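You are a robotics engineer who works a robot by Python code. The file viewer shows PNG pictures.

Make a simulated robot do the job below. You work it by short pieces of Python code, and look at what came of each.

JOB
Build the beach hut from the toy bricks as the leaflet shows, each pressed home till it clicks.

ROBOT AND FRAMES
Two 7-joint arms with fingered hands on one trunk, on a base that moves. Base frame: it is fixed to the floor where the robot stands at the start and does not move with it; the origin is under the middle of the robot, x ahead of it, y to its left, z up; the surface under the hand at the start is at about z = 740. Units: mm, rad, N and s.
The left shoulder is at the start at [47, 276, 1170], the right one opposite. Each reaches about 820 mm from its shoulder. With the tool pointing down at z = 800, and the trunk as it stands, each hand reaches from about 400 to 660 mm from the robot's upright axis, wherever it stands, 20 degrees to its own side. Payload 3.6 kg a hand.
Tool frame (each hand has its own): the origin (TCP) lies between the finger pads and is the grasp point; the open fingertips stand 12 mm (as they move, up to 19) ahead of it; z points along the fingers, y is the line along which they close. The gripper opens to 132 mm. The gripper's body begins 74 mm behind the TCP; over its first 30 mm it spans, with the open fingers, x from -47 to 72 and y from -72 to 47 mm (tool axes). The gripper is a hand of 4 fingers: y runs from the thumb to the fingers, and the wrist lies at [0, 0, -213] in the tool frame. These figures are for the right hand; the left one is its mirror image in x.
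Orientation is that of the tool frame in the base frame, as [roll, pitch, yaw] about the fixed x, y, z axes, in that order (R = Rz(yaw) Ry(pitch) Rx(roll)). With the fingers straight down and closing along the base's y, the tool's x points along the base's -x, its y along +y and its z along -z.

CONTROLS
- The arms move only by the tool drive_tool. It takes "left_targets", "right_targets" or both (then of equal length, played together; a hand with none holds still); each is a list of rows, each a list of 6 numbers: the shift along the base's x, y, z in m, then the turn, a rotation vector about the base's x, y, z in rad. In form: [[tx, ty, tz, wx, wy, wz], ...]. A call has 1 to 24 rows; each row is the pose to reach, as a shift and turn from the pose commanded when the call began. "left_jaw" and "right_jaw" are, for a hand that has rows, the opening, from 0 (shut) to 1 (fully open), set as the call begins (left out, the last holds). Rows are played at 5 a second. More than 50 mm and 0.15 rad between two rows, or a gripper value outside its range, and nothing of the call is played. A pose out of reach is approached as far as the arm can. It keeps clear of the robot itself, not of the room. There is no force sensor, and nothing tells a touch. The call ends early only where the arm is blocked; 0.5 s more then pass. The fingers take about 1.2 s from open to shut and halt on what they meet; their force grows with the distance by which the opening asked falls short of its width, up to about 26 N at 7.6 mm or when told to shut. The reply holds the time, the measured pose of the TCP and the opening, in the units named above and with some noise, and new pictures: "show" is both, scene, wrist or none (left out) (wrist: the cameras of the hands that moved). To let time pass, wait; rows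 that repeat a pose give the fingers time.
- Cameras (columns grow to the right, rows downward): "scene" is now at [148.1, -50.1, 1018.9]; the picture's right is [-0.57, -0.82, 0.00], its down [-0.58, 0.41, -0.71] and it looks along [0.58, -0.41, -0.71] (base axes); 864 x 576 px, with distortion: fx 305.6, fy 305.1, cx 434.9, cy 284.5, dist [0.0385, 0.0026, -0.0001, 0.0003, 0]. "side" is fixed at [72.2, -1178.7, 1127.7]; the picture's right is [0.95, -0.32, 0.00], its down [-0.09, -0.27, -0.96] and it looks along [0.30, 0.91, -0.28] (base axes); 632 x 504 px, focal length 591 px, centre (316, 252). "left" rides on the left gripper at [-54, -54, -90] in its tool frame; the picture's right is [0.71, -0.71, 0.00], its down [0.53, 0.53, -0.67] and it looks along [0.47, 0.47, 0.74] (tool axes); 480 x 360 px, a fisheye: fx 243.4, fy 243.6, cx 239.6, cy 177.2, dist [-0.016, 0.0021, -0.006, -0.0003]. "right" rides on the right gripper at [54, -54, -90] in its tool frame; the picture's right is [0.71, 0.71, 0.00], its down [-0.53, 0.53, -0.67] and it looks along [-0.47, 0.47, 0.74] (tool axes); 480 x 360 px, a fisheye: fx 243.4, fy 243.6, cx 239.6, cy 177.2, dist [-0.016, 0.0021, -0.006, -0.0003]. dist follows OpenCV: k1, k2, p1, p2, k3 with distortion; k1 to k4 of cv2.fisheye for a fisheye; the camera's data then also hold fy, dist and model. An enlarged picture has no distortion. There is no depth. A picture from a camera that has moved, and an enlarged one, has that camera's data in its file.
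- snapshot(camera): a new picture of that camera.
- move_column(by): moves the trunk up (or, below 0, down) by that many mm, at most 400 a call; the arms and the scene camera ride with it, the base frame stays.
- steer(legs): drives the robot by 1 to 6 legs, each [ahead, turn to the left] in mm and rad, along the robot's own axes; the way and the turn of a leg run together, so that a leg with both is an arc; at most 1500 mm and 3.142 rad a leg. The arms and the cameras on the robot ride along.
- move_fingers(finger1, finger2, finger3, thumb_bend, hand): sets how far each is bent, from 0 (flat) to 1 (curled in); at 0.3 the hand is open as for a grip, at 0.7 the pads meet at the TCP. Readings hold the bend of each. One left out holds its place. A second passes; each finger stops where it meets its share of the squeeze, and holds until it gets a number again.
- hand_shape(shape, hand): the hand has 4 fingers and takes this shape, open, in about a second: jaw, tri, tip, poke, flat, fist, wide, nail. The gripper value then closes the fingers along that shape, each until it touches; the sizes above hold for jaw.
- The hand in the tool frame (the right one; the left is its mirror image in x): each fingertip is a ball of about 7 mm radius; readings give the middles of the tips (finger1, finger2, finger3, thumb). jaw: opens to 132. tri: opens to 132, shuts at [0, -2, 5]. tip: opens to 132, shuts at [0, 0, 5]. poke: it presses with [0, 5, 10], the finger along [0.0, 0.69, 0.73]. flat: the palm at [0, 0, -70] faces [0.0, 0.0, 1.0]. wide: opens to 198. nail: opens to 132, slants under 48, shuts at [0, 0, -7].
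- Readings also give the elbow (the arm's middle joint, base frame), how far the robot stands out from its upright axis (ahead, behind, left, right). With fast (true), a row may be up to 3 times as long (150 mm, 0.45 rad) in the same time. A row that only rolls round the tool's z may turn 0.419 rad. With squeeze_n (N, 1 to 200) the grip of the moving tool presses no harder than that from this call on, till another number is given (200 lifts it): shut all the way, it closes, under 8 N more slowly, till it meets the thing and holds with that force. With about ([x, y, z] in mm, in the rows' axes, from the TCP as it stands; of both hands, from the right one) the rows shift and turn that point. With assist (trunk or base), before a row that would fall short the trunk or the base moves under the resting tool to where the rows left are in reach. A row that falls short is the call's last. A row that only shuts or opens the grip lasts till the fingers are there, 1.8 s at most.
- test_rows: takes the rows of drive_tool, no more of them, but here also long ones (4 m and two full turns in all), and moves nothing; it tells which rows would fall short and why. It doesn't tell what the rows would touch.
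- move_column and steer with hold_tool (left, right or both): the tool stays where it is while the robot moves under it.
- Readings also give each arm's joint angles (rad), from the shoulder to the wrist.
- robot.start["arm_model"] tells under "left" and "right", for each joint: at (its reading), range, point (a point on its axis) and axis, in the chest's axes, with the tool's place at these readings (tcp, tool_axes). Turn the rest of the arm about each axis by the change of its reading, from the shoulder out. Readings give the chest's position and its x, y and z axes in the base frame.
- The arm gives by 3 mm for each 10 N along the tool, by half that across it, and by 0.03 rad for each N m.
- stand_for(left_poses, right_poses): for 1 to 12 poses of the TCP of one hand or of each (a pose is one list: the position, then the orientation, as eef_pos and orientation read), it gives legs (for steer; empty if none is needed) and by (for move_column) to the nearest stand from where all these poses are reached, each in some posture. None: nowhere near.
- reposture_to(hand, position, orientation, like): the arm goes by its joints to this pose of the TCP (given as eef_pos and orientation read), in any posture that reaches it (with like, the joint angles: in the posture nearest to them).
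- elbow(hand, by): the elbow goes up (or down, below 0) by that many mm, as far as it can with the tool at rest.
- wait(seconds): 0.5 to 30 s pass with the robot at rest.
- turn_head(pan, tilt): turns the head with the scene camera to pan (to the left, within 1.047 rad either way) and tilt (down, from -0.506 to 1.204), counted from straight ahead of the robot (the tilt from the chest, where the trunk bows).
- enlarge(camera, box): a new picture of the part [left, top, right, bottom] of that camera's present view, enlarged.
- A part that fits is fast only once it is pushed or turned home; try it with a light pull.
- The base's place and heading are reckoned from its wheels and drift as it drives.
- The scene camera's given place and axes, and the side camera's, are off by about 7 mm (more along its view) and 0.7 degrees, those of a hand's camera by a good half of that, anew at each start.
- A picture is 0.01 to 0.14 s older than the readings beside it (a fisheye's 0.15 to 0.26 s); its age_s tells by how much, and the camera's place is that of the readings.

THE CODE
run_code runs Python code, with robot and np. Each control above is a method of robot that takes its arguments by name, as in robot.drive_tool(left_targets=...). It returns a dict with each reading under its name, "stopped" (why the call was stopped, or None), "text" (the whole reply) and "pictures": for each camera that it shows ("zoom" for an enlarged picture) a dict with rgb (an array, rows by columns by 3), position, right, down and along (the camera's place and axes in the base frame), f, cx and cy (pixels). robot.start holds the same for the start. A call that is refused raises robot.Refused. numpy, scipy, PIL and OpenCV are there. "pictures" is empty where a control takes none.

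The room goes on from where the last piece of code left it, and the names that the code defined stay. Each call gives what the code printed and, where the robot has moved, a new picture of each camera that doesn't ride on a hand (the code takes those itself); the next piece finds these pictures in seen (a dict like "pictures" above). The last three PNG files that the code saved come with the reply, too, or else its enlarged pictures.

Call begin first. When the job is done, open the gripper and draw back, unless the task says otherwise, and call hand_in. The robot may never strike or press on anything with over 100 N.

Request:
begin()

```text
The code runs in /workdir/runs/start0.
time_s: 0.0
left_eef_pos: [351.7, -39.8, 1048.3]
left_orientation: [-3.139, -0.002, -3.141]
left_width: 132.2
left_shape: jaw
left_bend: [0.3, 0.3, 0.3, 0.3]
left_fingertips: [[-73.3, 0.0, 5.9], [-0.5, 73.0, 4.4], [73.2, -0.3, 4.2], [0.4, -73.0, 5.2]]
left_joint angles: [1.709, 0.337, -1.091, 1.658, -1.438, 1.74, 0.115]
left_elbow: [356.9, 247.1, 1211.4]
right_eef_pos: [304.4, -333.0, 994.6]
right_orientation: [-3.141, -0.001, -3.141]
right_width: 131.7
right_shape: jaw
right_bend: [0.3, 0.3, 0.3, 0.3]
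right_fingertips: [[71.8, 0.8, 5.7], [0.9, 72.5, 4.7], [-71.9, 0.2, 4.5], [0.0, -73.5, 5.2]]
right_joint angles: [0.677, 1.374, -0.333, 2.391, -1.431, 1.841, 2.697]
right_elbow: [159.2, -571.4, 1128.8]
trunk travel left (down, up): [-425.0, 251.0]
robot x, y, heading: [2.3, 1.1, -0.001]
stands out: [433.0, 250.0, 343.0, 640.0]
chest position: [7.2, 0.0, 1147.8]
chest axes: [[0.9996, 0.0, -0.0294], [0.0, 1.0, 0.0001], [0.0294, -0.0001, 0.9996]]
head pan, tilt: [-0.611, 0.785]
at 0 s; pictures: scene, side
```

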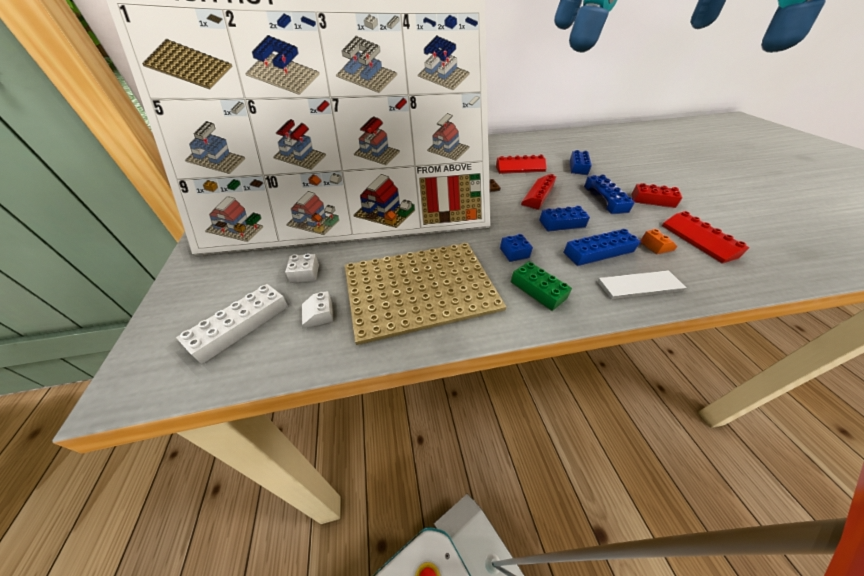

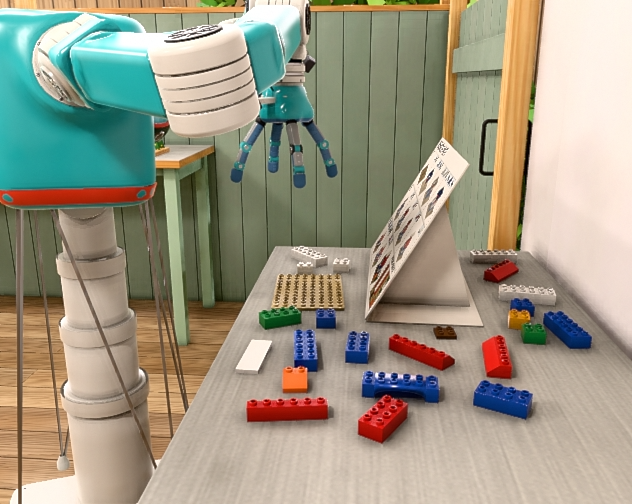

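```python
print(robot.start.keys())
print({k:v for k,v in robot.start['pictures']['scene'].items() if k!='rgb'})
print(robot.start['arm_model'])
from PIL import Image
r=robot.enlarge(camera='scene',box=[110,0,310,130])
r2=robot.enlarge(camera='scene',box=[300,0,500,130])
r3=robot.enlarge(camera='scene',box=[150,100,350,260])
print(r['text'])
print(r['pictures']['zoom']['rgb'].shape)
```

```text
dict_keys(['stopped', 'text', 'time_s', 'left_eef_pos', 'left_orientation', 'left_width', 'left_shape', 'left_bend', 'left_fingertips', 'left_joint angles', 'left_elbow', 'right_eef_pos', 'right_orientation', 'right_width', 'right_shape', 'right_bend', 'right_fingertips', 'right_joint angles', 'right_elbow', 'trunk travel left (down, up)', 'robot x, y, heading', 'stands out', 'chest position', 'chest axes', 'head pan, tilt', 'pictures', 'arm_model'])
{'position': array([ 148.1,  -50.1, 1018.9]), 'right': array([-5.742e-01, -8.187e-01,  4.000e-04]), 'down': array([-0.5792,  0.4059, -0.707 ]), 'along': array([ 0.5786, -0.4062, -0.7073]), 'f': 305.6, 'cx': 434.9, 'cy': 284.5, 'fy': 305.1, 'dist': array([ 0.0385,  0.0026, -0.0001,  0.0003,  0.    ]), 'model': 'radial', 'age_s': 0.024}
{'left': {'at': [1.70955, 0.33598, -1.09101, 1.65876, -1.43885, 1.73974, 0.11537], 'range': [[-1.15192, 2.96706], [-0.40143, 2.56563], [-2.56563, 2.56563], [0.03491, 2.51327], [-2.86234, 2.86234], [-2.00713, 2.00713], [-3.00197, 3.00197]], 'point': [[19.0, 214.6, 1.5], [38.9, 275.9, 23.3], [131.6, 275.3, 36.8], [346.8, 245.2, 73.3], [364.5, 152.3, 93.2], [341.1, -39.4, 125.7], [342.7, -39.5, 70.7]], 'axis': [[0.0002, -0.9554, -0.2955], [-0.139, -0.2926, 0.9461], [-0.9896, 0.0064, -0.1434], [0.1399, -0.1817, -0.9733], [0.1191, 0.979, -0.1657], [0.9928, -0.1159, 0.0292], [-0.0293, 0.001, 0.9996]], 'slides':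 [False, False, False, False, False, False, False], 'tcp': [347.4, -39.6, -87.2], 'tool_axes': [[-0.9996, 0.0008, -0.0293], [0.0009, 1.0, -0.001], [0.0293, -0.001, -0.9996]]}, 'right': {'at': [0.67701, 1.37392, -0.33283, 2.3911, -1.43169, 1.84062, 2.69706], 'range': [[-1.15192, 2.96706], [-0.40143, 2.56563], [-2.56563, 2.56563], [0.03491, 2.51327], [-2.86234, 2.86234], [-2.00713, 2.00713], [-3.00197, 3.00197]], 'point': [[19.0, -214.5, 1.5], [31.6, -281.2, 5.7], [59.6, -370.1, -3.1], [151.6, -570.0, -14.9], [214.5, -503.2, 15.4], [294.1, -332.8, 69.9], [295.7, -332.8, 14.9]], 'axis': [[-0.0002, -0.9553, 0.2956], [-0.779, -0.1852, -0.5991], [0.2987, -0.9496, -0.0949], [-0.2666, -0.1785, 0.9471], [0.4065, 0.8702, 0.2784], [-0.9024, 0.43, -0.0265], [0.0293, -0.0001, -0.9996]], 'slides': [False, False, False, False, False, False, False], 'tcp': [300.3, -332.8, -142.9], 'tool_axes': [[-0.9996, -0.0001, -0.0293], [-0.0001, 1.0, -0.0001], [0.0293, -0.0001, -0.9996]]}}
4.53 times; it has an f, cx and cy of its own
(576, 864, 3)
at 0 s; pictures: 002_zoom.png, 003_zoom.png, 004_zoom.png
```

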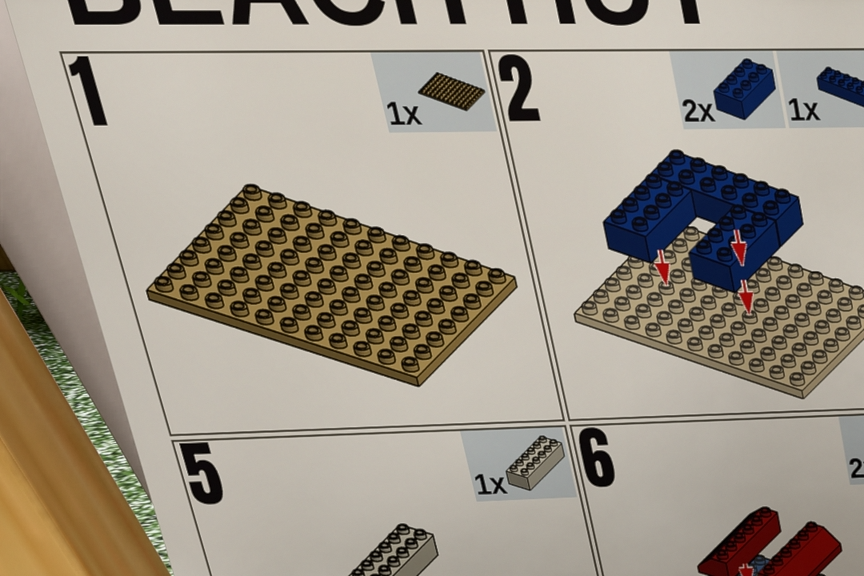

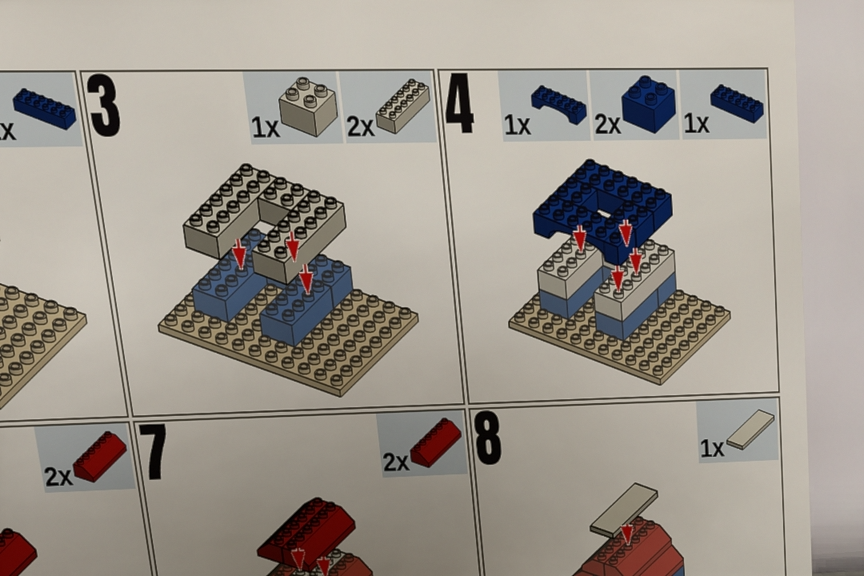

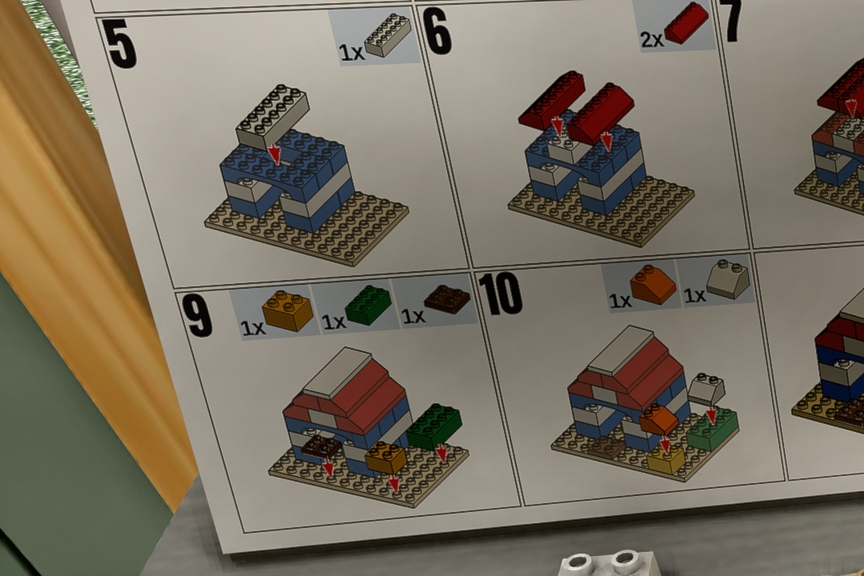

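```python
r=robot.enlarge(camera='scene',box=[205,5,349,101])
r=robot.enlarge(camera='scene',box=[345,5,489,101])
r=robot.enlarge(camera='scene',box=[352,135,496,231])
```

```text
at 0 s; pictures: 005_zoom.png, 006_zoom.png, 007_zoom.png
```

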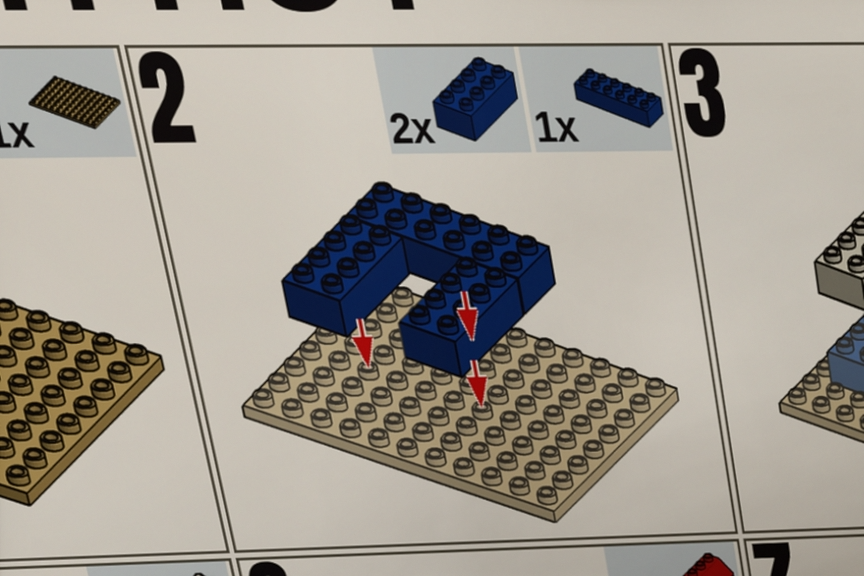

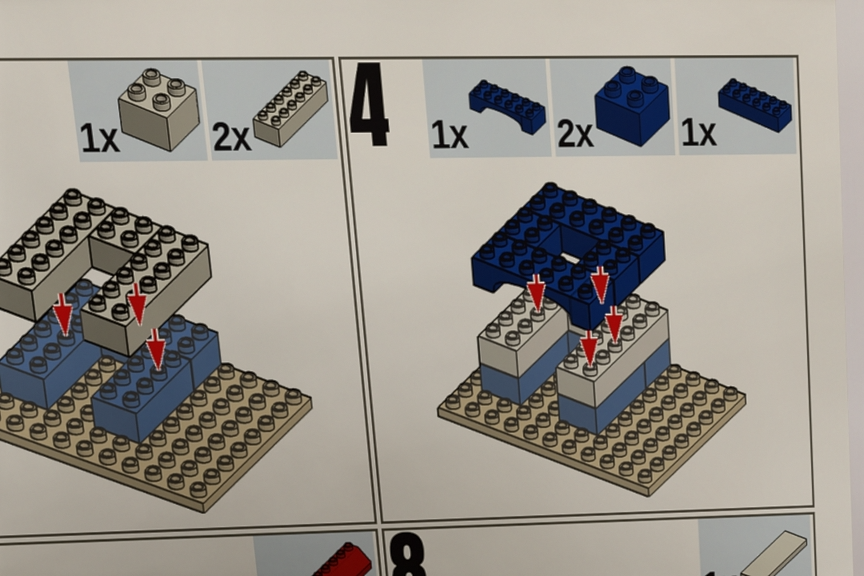

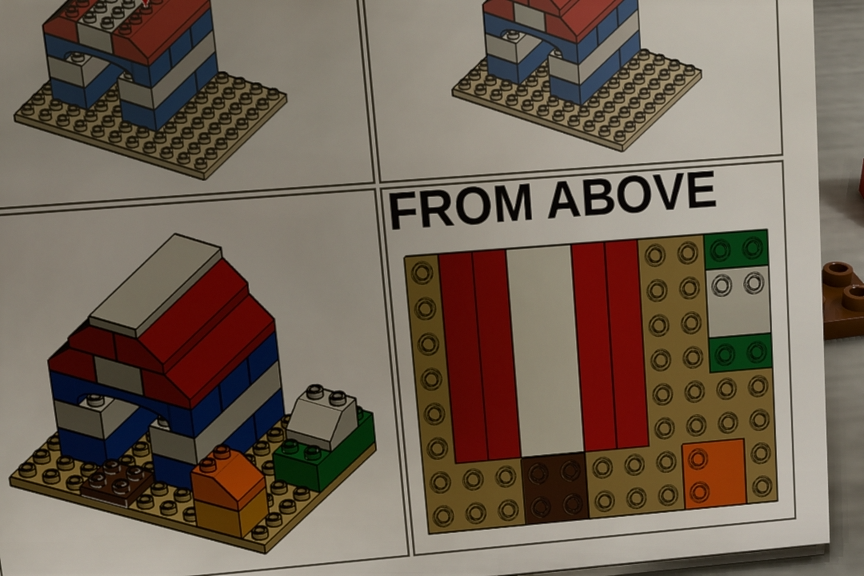

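```python
r=robot.enlarge(camera='scene',box=[190,90,334,186])
r=robot.enlarge(camera='scene',box=[335,85,479,181])
r=robot.enlarge(camera='scene',box=[195,160,339,256])
```

```text
at 0 s; pictures: 008_zoom.png, 009_zoom.png, 010_zoom.png
```

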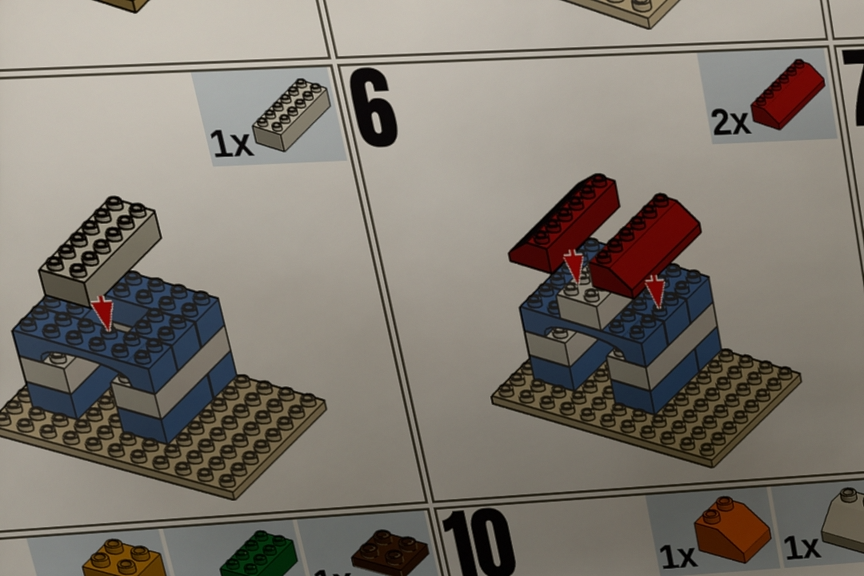

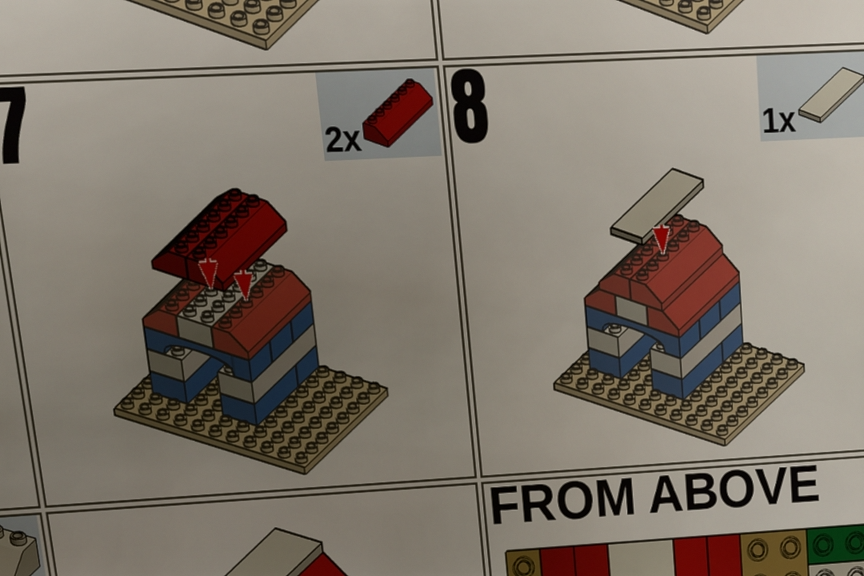

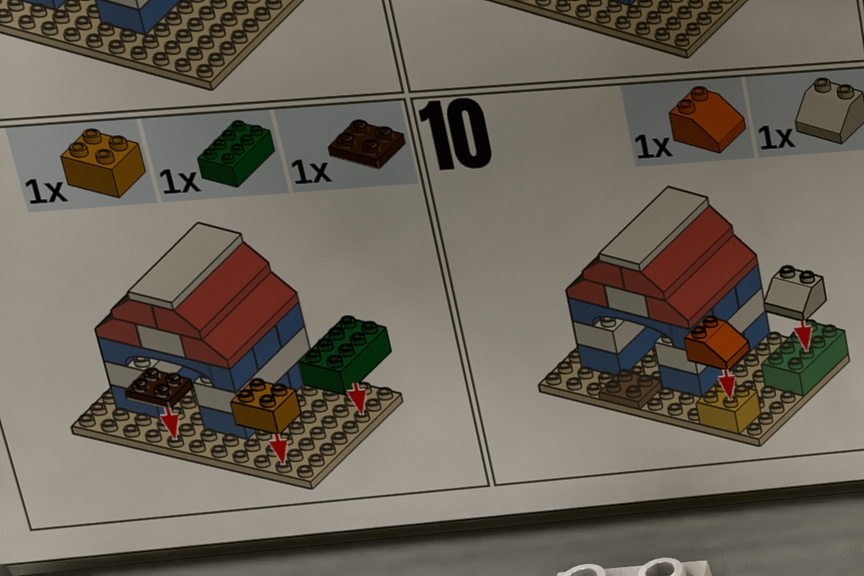

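```python
r=robot.enlarge(camera='side',box=[440,230,620,374])
r=robot.enlarge(camera='side',box=[230,290,450,466])
r=robot.enlarge(camera='side',box=[250,220,400,340])
```

```text
at 0 s; pictures: 011_zoom.png, 012_zoom.png, 013_zoom.png
```

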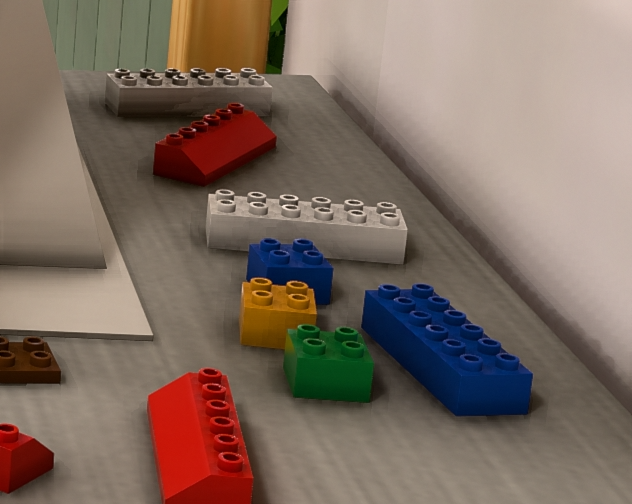

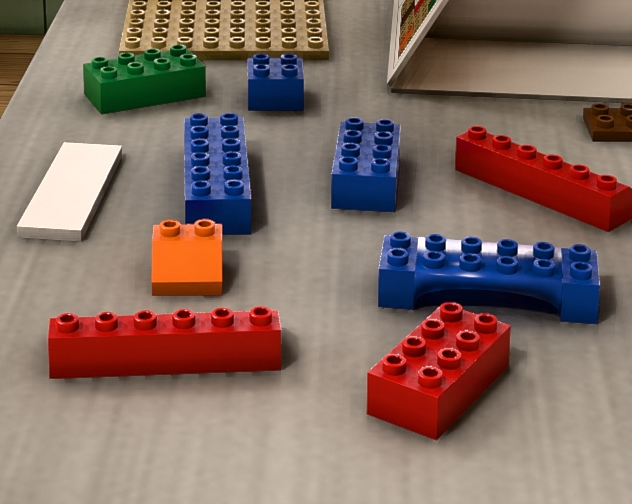

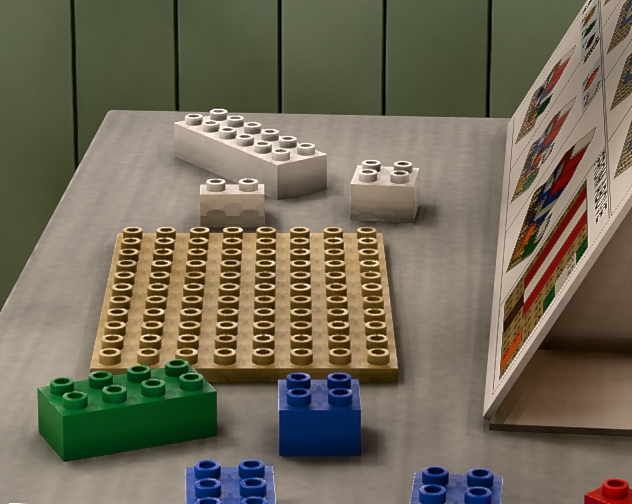

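```python
import cv2
for c in ['left','right']:
    r=robot.snapshot(camera=c)
    p=r['pictures'][c]
    print({k:v for k,v in p.items() if k!='rgb'})
    Image.fromarray(p['rgb']).resize((960,720),Image.LANCZOS).save(c+'.png')
print(r['text'])
```

```text
{'position': array([ 406.6,  -93.1, 1137.8]), 'right': array([-0.7075, -0.7067,  0.0025]), 'down': array([-0.5248,  0.5277,  0.668 ]), 'along': array([-0.4733,  0.4713, -0.7442]), 'f': 243.4, 'cx': 239.6, 'cy': 177.2, 'fy': 243.6, 'dist': array([-0.016 ,  0.0021, -0.006 , -0.0003]), 'model': 'fisheye', 'age_s': 0.222}
{'position': array([ 249.3, -386. , 1085.7]), 'right': array([-7.074e-01,  7.069e-01, -1.000e-04]), 'down': array([0.5262, 0.5267, 0.6676]), 'along': array([ 0.472 ,  0.4723, -0.7444]), 'f': 243.4, 'cx': 239.6, 'cy': 177.2, 'fy': 243.6, 'dist': array([-0.016 ,  0.0021, -0.006 , -0.0003]), 'model': 'fisheye', 'age_s': 0.248}
taken
at 0 s; pictures: left.png, right.png
```

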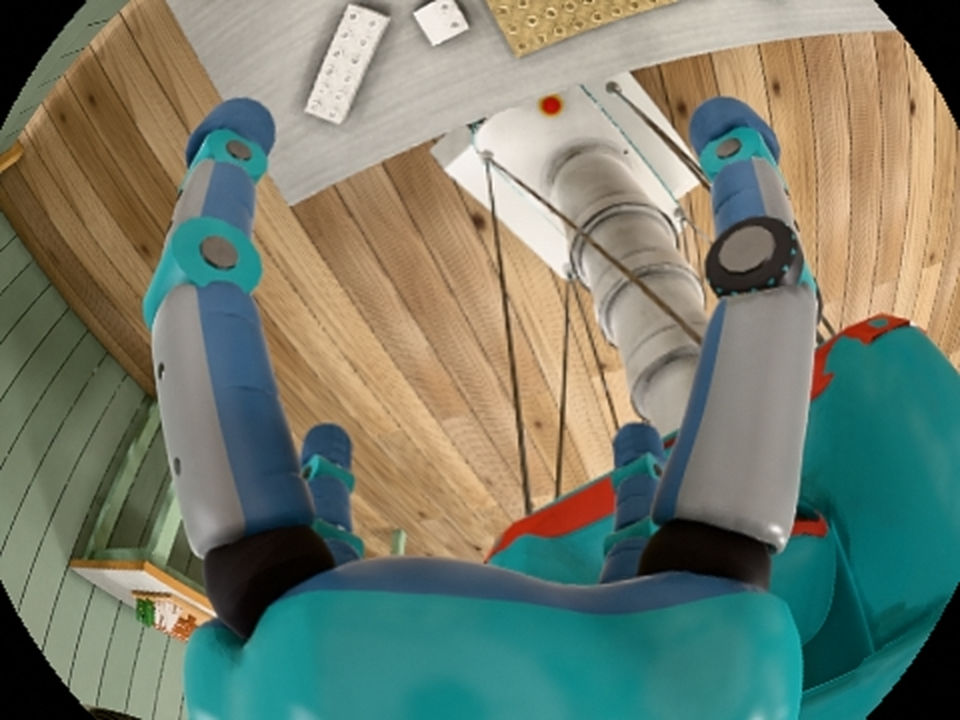

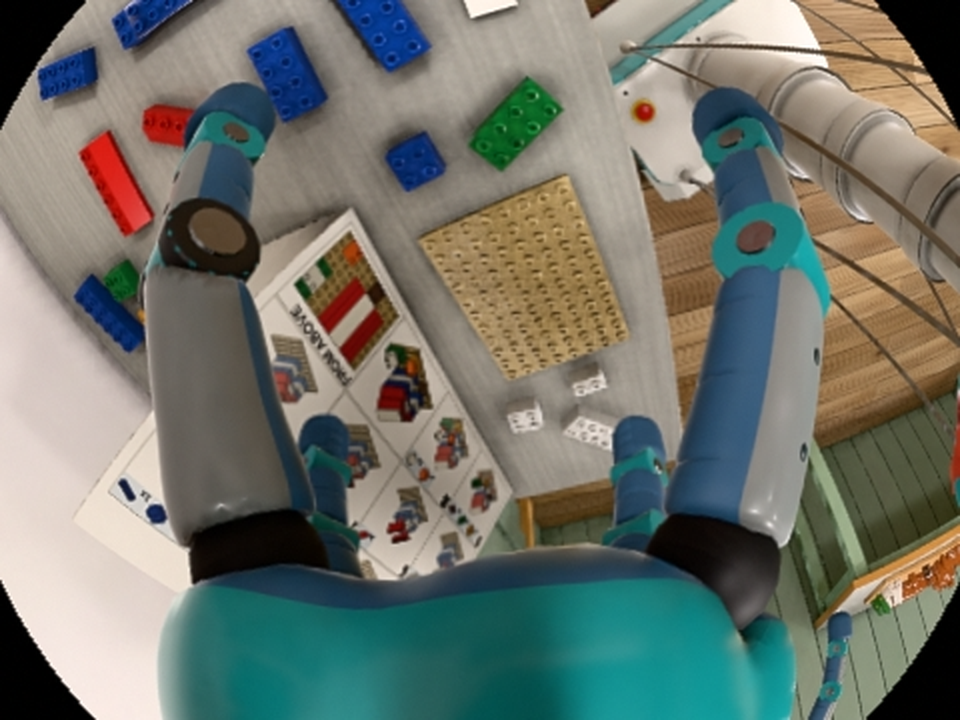

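```python
lib = r'''
import numpy as np, cv2
from PIL import Image
from scipy.spatial.transform import Rotation as Rot
def camR(p): return np.array([p['right'],p['down'],p['along']],float)
def proj(p,P):
    P=np.asarray(P,float); sh=P.shape[:-1]; P=P.reshape(-1,3)
    q=(P-np.array(p['position']))@camR(p).T
    fx=p['f']; fy=p.get('fy',fx); m=p.get('model',None); d=p.get('dist',None)
    if m=='fisheye':
        r=np.hypot(q[:,0],q[:,1]); th=np.arctan2(r,q[:,2])
        td=th*(1+d[0]*th**2+d[1]*th**4+d[2]*th**6+d[3]*th**8)
        s=td/np.maximum(r,1e-9); x=q[:,0]*s; y=q[:,1]*s
        bad=th>1.35
    else:
        z=np.maximum(q[:,2],1e-6); x=q[:,0]/z; y=q[:,1]/z; bad=q[:,2]<=0
        if d is not None and m=='radial':
            r2=x*x+y*y; k=1+d[0]*r2+d[1]*r2**2+d[4]*r2**3
            x,y=x*k+2*d[2]*x*y+d[3]*(r2+2*x*x), y*k+d[2]*(r2+2*y*y)+2*d[3]*x*y
    uv=np.stack([fx*x+p['cx'],fy*y+p['cy']],-1); uv[bad]=-1e4
    return uv.reshape(sh+(2,))
def ray(p,uv):
    uv=np.asarray(uv,float); sh=uv.shape[:-1]; uv=uv.reshape(-1,2)
    fx=p['f']; fy=p.get('fy',fx); m=p.get('model',None); d=p.get('dist',None)
    x=(uv[:,0]-p['cx'])/fx; y=(uv[:,1]-p['cy'])/fy
    if m=='fisheye':
        td=np.hypot(x,y); th=td.copy()
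        for i in range(20): th=td/(1+d[0]*th**2+d[1]*th**4+d[2]*th**6+d[3]*th**8)
        s=np.sin(th)/np.maximum(td,1e-9); q=np.stack([x*s,y*s,np.cos(th)],-1)
    else:
        if d is not None and m=='radial':
            x0,y0=x.copy(),y.copy()
            for i in range(30):
                r2=x*x+y*y; k=1+d[0]*r2+d[1]*r2**2+d[4]*r2**3
                x,y=(x0-2*d[2]*x*y-d[3]*(r2+2*x*x))/k,(y0-d[2]*(r2+2*y*y)-2*d[3]*x*y)/k
        q=np.stack([x,y,np.ones_like(x)],-1); q/=np.linalg.norm(q,axis=1)[:,None]
    return (q@camR(p)).reshape(sh+(3,))
def onz(p,uv,z):
    d=ray(p,uv); o=np.array(p['position'],float)
    return o+d*((z-o[2])/d[...,2])[...,None]
def topdown(p,x0,x1,y0,y1,z,s=1.5,grid=50):
    # picture: up = +x, left = +y
    xs=np.arange(x1,x0,-1/s); ys=np.arange(y1,y0,-1/s)
    X,Y=np.meshgrid(xs,ys,indexing='ij')
    uv=proj(p,np.stack([X,Y,np.full_like(X,z)],-1)).astype(np.float32)
    im=cv2.remap(p['rgb'],uv[...,0],uv[...,1],cv2.INTER_CUBIC)
    if grid:
        for x in range(int(np.ceil(x0/grid))*grid,int(x1)+1,grid):
            r=int((x1-x)*s); cv2.line(im,(0,r),(12,r),(255,255,0),1); cv2.putText(im,str(x),(14,r+4),0,0.4,(255,255,0),1)
            for y in range(int(np.ceil(y0/grid))*grid,int(y1)+1,grid):
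                cv2.drawMarker(im,(int((y1-y)*s),r),(255,0,255),cv2.MARKER_CROSS,5,1)
        for y in range(int(np.ceil(y0/grid))*grid,int(y1)+1,grid):
            c=int((y1-y)*s); cv2.putText(im,str(y),(c-14,12),0,0.4,(255,255,0),1)
    return im
def save(im,n): Image.fromarray(im).save(n)
def tri(obs):
    A=np.zeros((3,3)); b=np.zeros(3)
    for p,uv in obs:
        d=ray(p,np.array(uv,float)); M=np.eye(3)-np.outer(d,d); A+=M; b+=M@np.array(p['position'])
    return np.linalg.solve(A,b)
'''
open('lib.py','w').write(lib); exec(lib)
sc=robot.start['pictures']['scene']; sd=robot.start['pictures']['side']
print({k:v for k,v in sd.items() if k!='rgb'})
save(topdown(sc,150,850,-700,200,745,1.2),'t1.png')
save(topdown(sd,150,850,-700,200,745,1.2),'t2.png')
pr=robot.snapshot(camera='right')['pictures']['right']
save(topdown(pr,150,850,-700,200,745,1.2),'t3.png')
```

```text
{'position': array([   72.2, -1178.7,  1127.7]), 'right': array([ 0.9488, -0.3158,  0.    ]), 'down': array([-0.0892, -0.2679, -0.9593]), 'along': array([ 0.3029,  0.9102, -0.2824]), 'f': 590.7, 'cx': 316.0, 'cy': 252.0, 'age_s': 0.02}
at 0 s; pictures: t1.png, t2.png, t3.png
```

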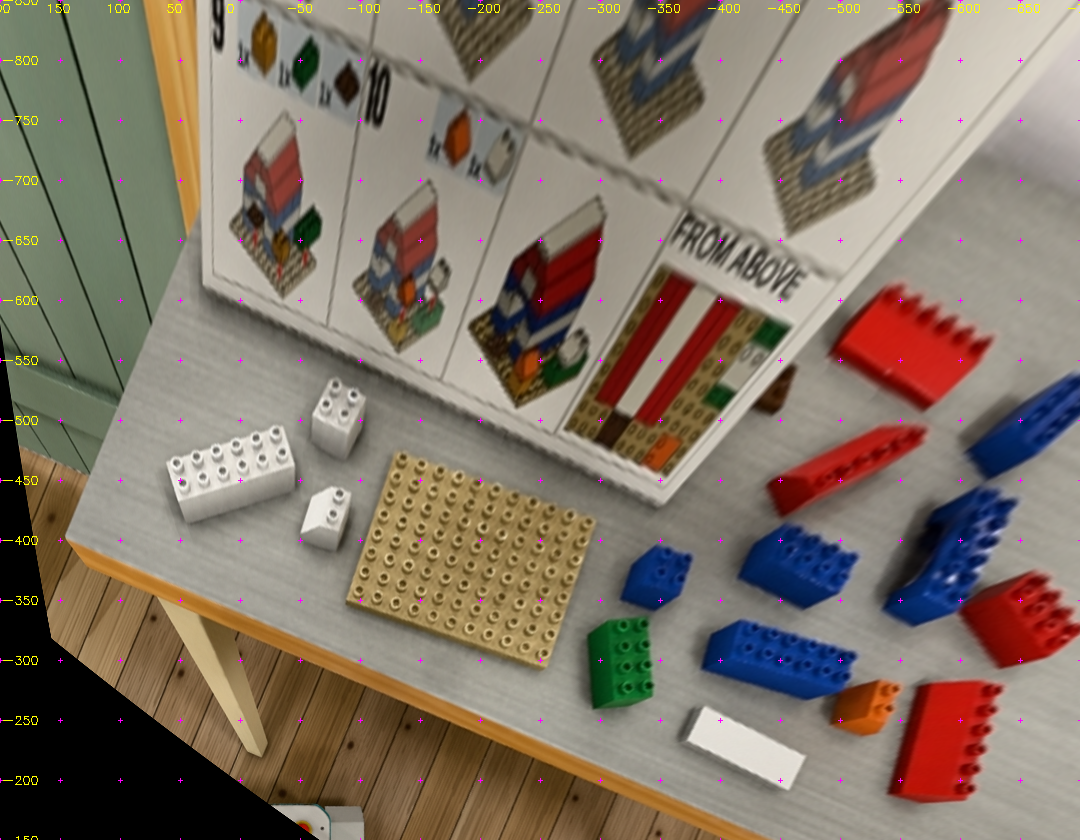

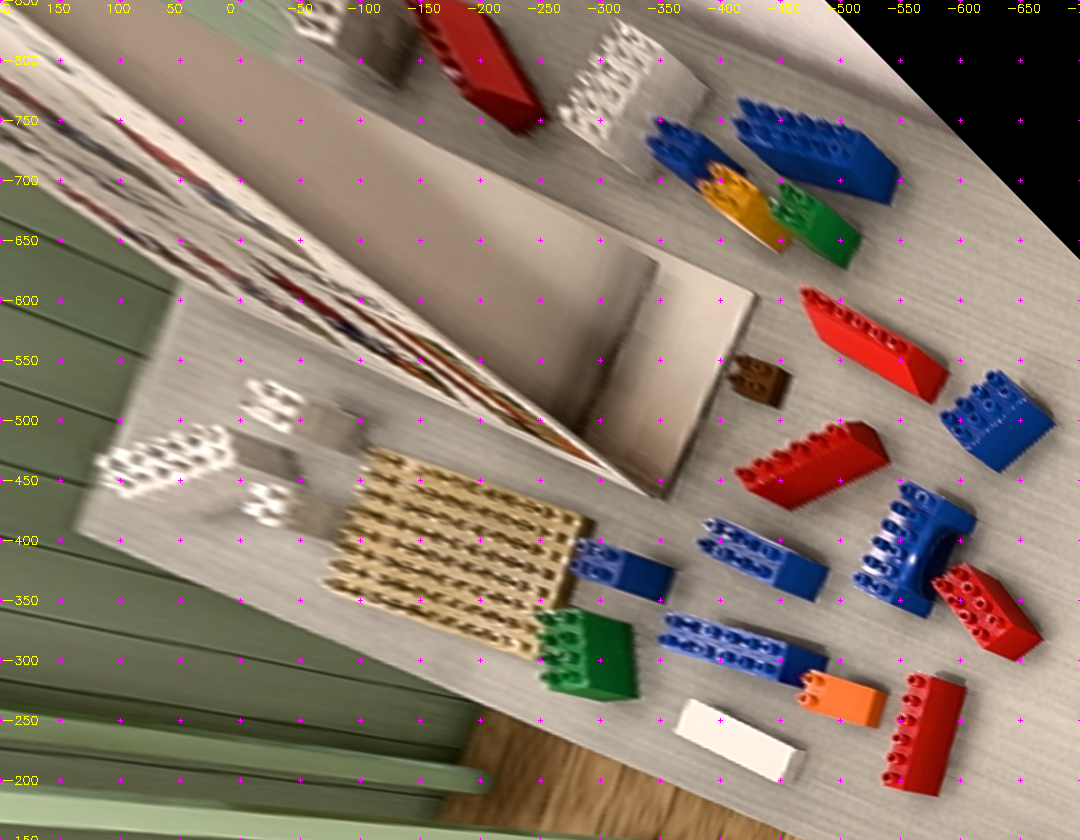

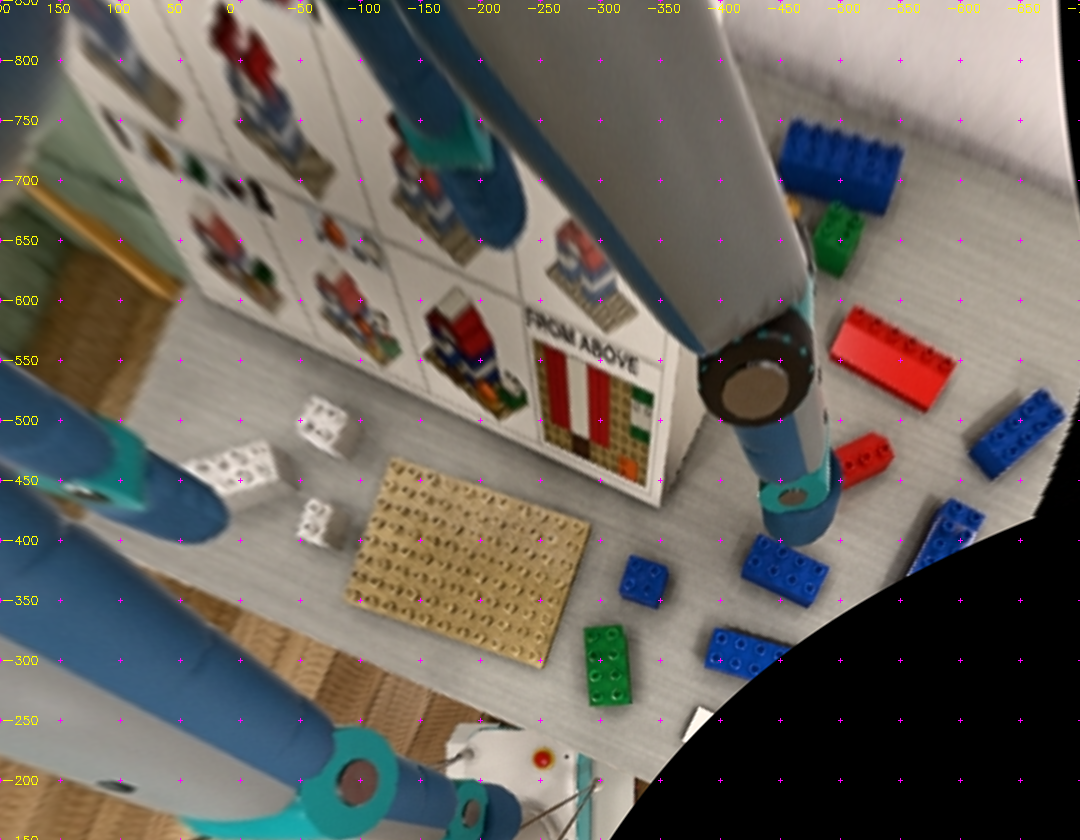

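```python
import time
ims=[]
for pan,tilt in [(0.9,0.6),(0.0,0.35),(-1.0,0.6)]:
    r=robot.turn_head(pan=pan,tilt=tilt)
    p=r['pictures']['scene']; ims.append(p)
    print(p['position'],p['along'])
    save(p['rgb'],f'h{len(ims)}.png')
print(r['text'])
```

```text
[ 135.8   74.5 1035.6] [ 0.5115  0.646  -0.5666]
[1.7750e+02 1.0000e-01 1.0602e+03] [ 0.9384  0.0011 -0.3456]
[ 128.1  -80.1 1035.8] [ 0.4453 -0.6946 -0.5651]
time_s: 5.3
left_eef_pos: [351.8, -39.9, 1047.8]
left_orientation: [-3.14, -0.002, 3.14]
left_width: 132.2
left_shape: jaw
left_bend: [0.3, 0.3, 0.3, 0.3]
left_fingertips: [[-73.3, 0.0, 5.9], [-0.5, 73.0, 4.4], [73.2, -0.3, 4.2], [0.4, -73.0, 5.2]]
left_joint angles: [1.709, 0.335, -1.091, 1.658, -1.44, 1.738, 0.115]
left_elbow: [356.9, 247.1, 1211.4]
right_eef_pos: [304.2, -332.7, 994.9]
right_orientation: [-3.141, -0.001, -3.141]
right_width: 131.7
right_shape: jaw
right_bend: [0.3, 0.3, 0.3, 0.3]
right_fingertips: [[71.8, 0.8, 5.7], [0.9, 72.5, 4.7], [-71.9, 0.2, 4.5], [0.0, -73.5, 5.2]]
right_joint angles: [0.677, 1.374, -0.335, 2.391, -1.433, 1.84, 2.698]
right_elbow: [159.2, -571.4, 1128.8]
trunk travel left (down, up): [-425.0, 251.0]
robot x, y, heading: [2.3, 1.1, -0.001]
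stands out: [433.0, 250.0, 343.0, 640.0]
chest position: [7.2, -0.1, 1147.8]
chest axes: [[0.9996, 0.0, -0.0294], [0.0, 1.0, 0.0001], [0.0294, -0.0001, 0.9996]]
head pan, tilt: [-1.0, 0.6]
at 5 s; pictures: scene, side, h1.png, h2.png, h3.png
```

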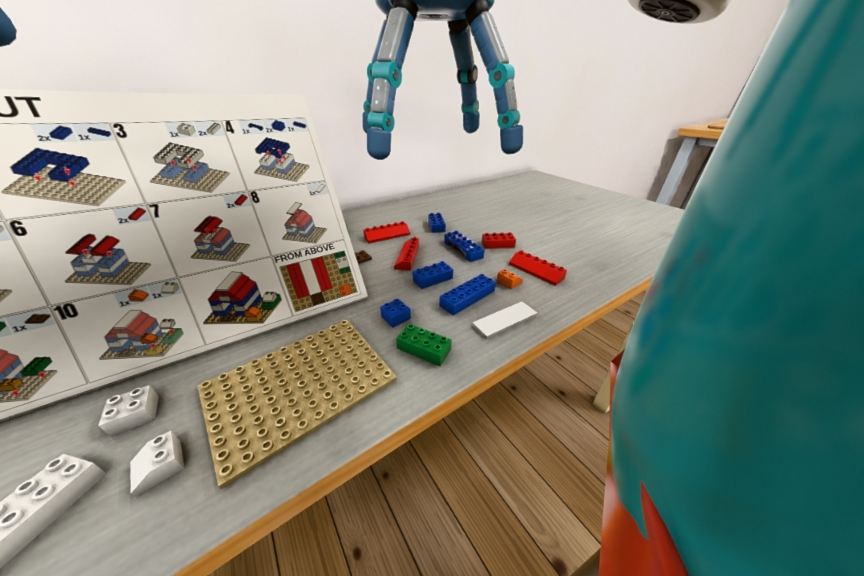

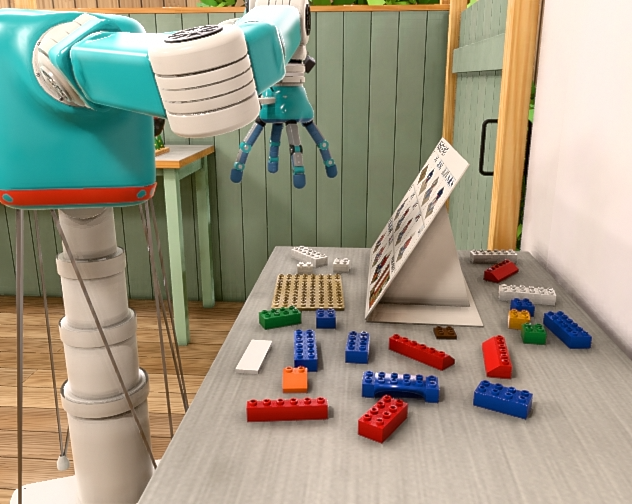

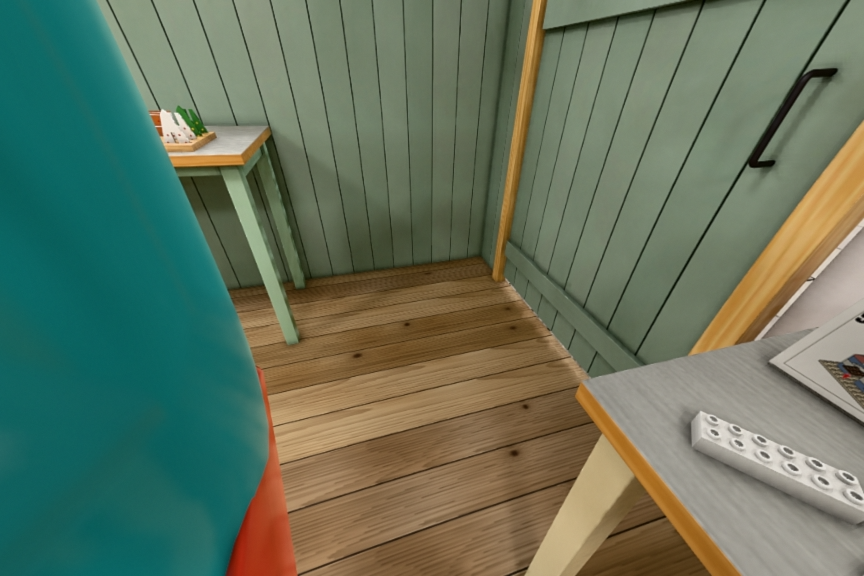

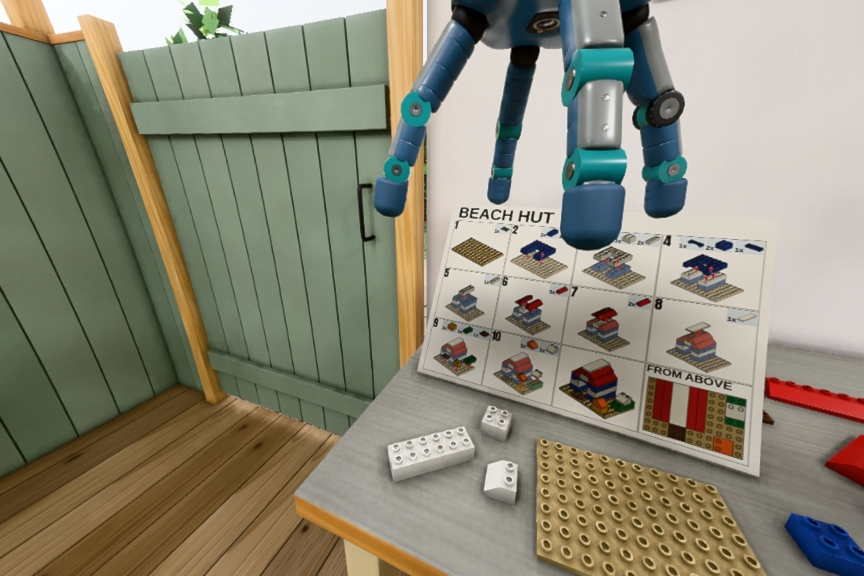

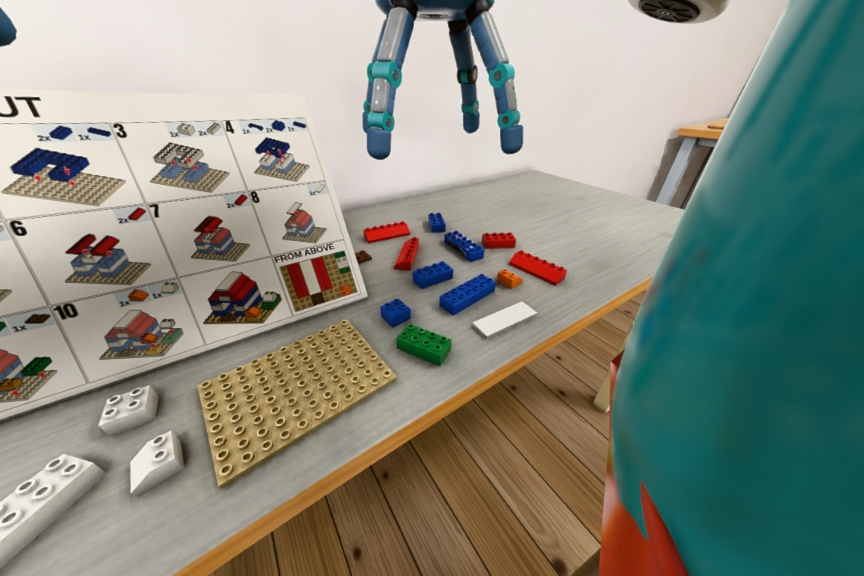

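```python
h1,h2,h3=ims
pts={'TL':[(h2,(451,206)),(sd,(443,137))],'TR':[(h2,(779,226)),(h3,(301,99)),(sd,(470,165))],
'BR':[(h2,(759,477)),(h3,(368,297)),(sd,(365,319)),(sc,(490,226))],'BL':[(h2,(417,373)),(sc,(192,254))],
'tabFL':[(h2,(296,497)),(sc,(53,441)),(sd,(275,247)),(h1,(581,384))],
'plateFR':[(sc,(506,305)),(h3,(396,375)),(sd,(271,306))]}
for k,o in pts.items(): print(k,tri(o).round(1))
for uv in [(53,441),(863,291),(400,379)]: print(onz(sc,np.array(uv),741).round(1))
for uv in [(275,247),(520,248),(631,380),(136,503),(481,325),(365,319)]: print(onz(sd,np.array(uv),741).round(1))
```

```text
TL [ 746.3  -28.4 1003.4]
TR [ 567.9 -413.8  999.5]
BR [ 430.7 -350.6  745.5]
BL [593.3  28.8 755.1]
tabFL [409.4 148.6 737.9]
plateFR [ 294.9 -253.4  749.3]
[406.1 148.2 741. ]
[  78.  -615.1  741. ]
[ 287.8 -106.5  741. ]
[407.5 138.7 741. ]
[956.8 -53.3 741. ]
[ 694.9 -639.4  741. ]
[  58.7 -678.5  741. ]
[ 609.3 -417.9  741. ]
[ 439.4 -334.9  741. ]
at 5 s; pictures: none, as the robot has not moved
```

```python
r=robot.turn_head(pan=-1.0,tilt=0.3)
def show(r,h='right'):
    print(r[h+'_shape'],r[h+'_width'],r[h+'_bend'],r[h+'_fingertips'])
shots=[]
def handshot():
    z=robot.enlarge(camera='scene',box=[290,20,590,290])['pictures']['zoom']['rgb']
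    shots.append(cv2.resize(z,(576,384)))
r=robot.hand_shape(shape='tip',hand='right'); show(r); handshot()
for j in [0.85,0.73,0.5,0.35,0.24,0.1,0]:
    r=robot.drive_tool(right_targets=[[0]*6],right_jaw=j); show(r)
    if j in(0.73,0.24): handshot()
r=robot.hand_shape(shape='nail',hand='right'); show(r)
for j in [0.73,0.5,0.35,0.24,0.1]:
    r=robot.drive_tool(right_targets=[[0]*6],right_jaw=j); show(r)
    if j==0.24: handshot()
save(np.vstack([np.hstack(shots[:2]),np.hstack(shots[2:4])]),'a.png')
```

```text
tip 131.8 [0.07, 0.3, 0.07, 0.22] [[94.5, -0.1, -8.2], [0.9, 72.5, 4.7], [-94.7, -0.6, -7.8], [0.0, -73.5, 5.2]]
tip 110.5 [0.06, 0.36, 0.06, 0.37] [[94.5, -0.1, -8.2], [0.2, 62.9, 4.8], [-94.7, -0.6, -7.8], [0.2, -62.2, 4.7]]
tip 94.1 [0.07, 0.41, 0.07, 0.42] [[92.3, -0.9, -6.5], [0.3, 53.6, 4.8], [-93.3, 0.0, -6.7], [-0.7, -55.4, 5.1]]
tip 65.0 [0.09, 0.5, 0.09, 0.51] [[90.8, 0.6, -4.5], [0.0, 39.4, 4.4], [-91.6, -0.5, -4.9], [0.9, -38.7, 5.7]]
tip 43.6 [0.07, 0.59, 0.07, 0.57] [[93.4, -0.6, -6.4], [0.1, 25.8, 3.5], [-94.3, -0.3, -7.7], [0.2, -27.8, 5.2]]
tip 32.2 [0.09, 0.61, 0.08, 0.6] [[92.4, 0.4, -6.2], [-0.1, 22.2, 4.9], [-93.1, 0.2, -5.8], [-0.4, -21.9, 5.6]]
tip 12.6 [0.05, 0.68, 0.05, 0.66] [[95.9, 0.3, -8.8], [-0.7, 10.9, 3.8], [-95.7, 0.1, -9.5], [0.2, -12.9, 4.3]]
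tip 0.0 [0.1, 0.71, 0.11, 0.7] [[92.9, -0.3, -6.7], [-0.5, 4.0, 4.8], [-92.1, 0.0, -4.7], [-0.2, -2.9, 3.6]]
nail 131.5 [0.07, 0.34, 0.1, 0.32] [[93.7, 0.0, -7.2], [0.4, 65.3, 9.1], [-90.6, 0.4, -5.2], [0.1, -68.3, 7.2]]
nail 92.4 [0.07, 0.43, 0.05, 0.42] [[93.7, 0.0, -7.2], [-0.5, 52.0, 6.3], [-95.7, -0.3, -9.0], [-0.8, -53.1, 5.4]]
nail 66.1 [0.07, 0.5, 0.06, 0.46] [[93.4, 0.2, -7.1], [-0.1, 40.0, 3.2], [-94.9, -0.2, -7.7], [-0.6, -39.8, 1.8]]
nail 48.0 [0.06, 0.6, 0.08, 0.48] [[96.3, -0.3, -9.7], [0.2, 29.2, -6.8], [-92.9, -0.6, -7.3], [-0.5, -29.9, -7.3]]
nail 31.3 [0.09, 0.66, 0.06, 0.54] [[92.3, -0.1, -6.3], [0.0, 21.2, -7.2], [-94.8, -0.1, -8.1], [-1.0, -23.3, -7.0]]
nail 13.0 [0.06, 0.72, 0.08, 0.6] [[96.0, 0.1, -9.6], [-0.1, 13.0, -7.0], [-92.0, -0.5, -5.3], [0.0, -12.8, -7.0]]
at 25 s; pictures: scene, side, a.png
```

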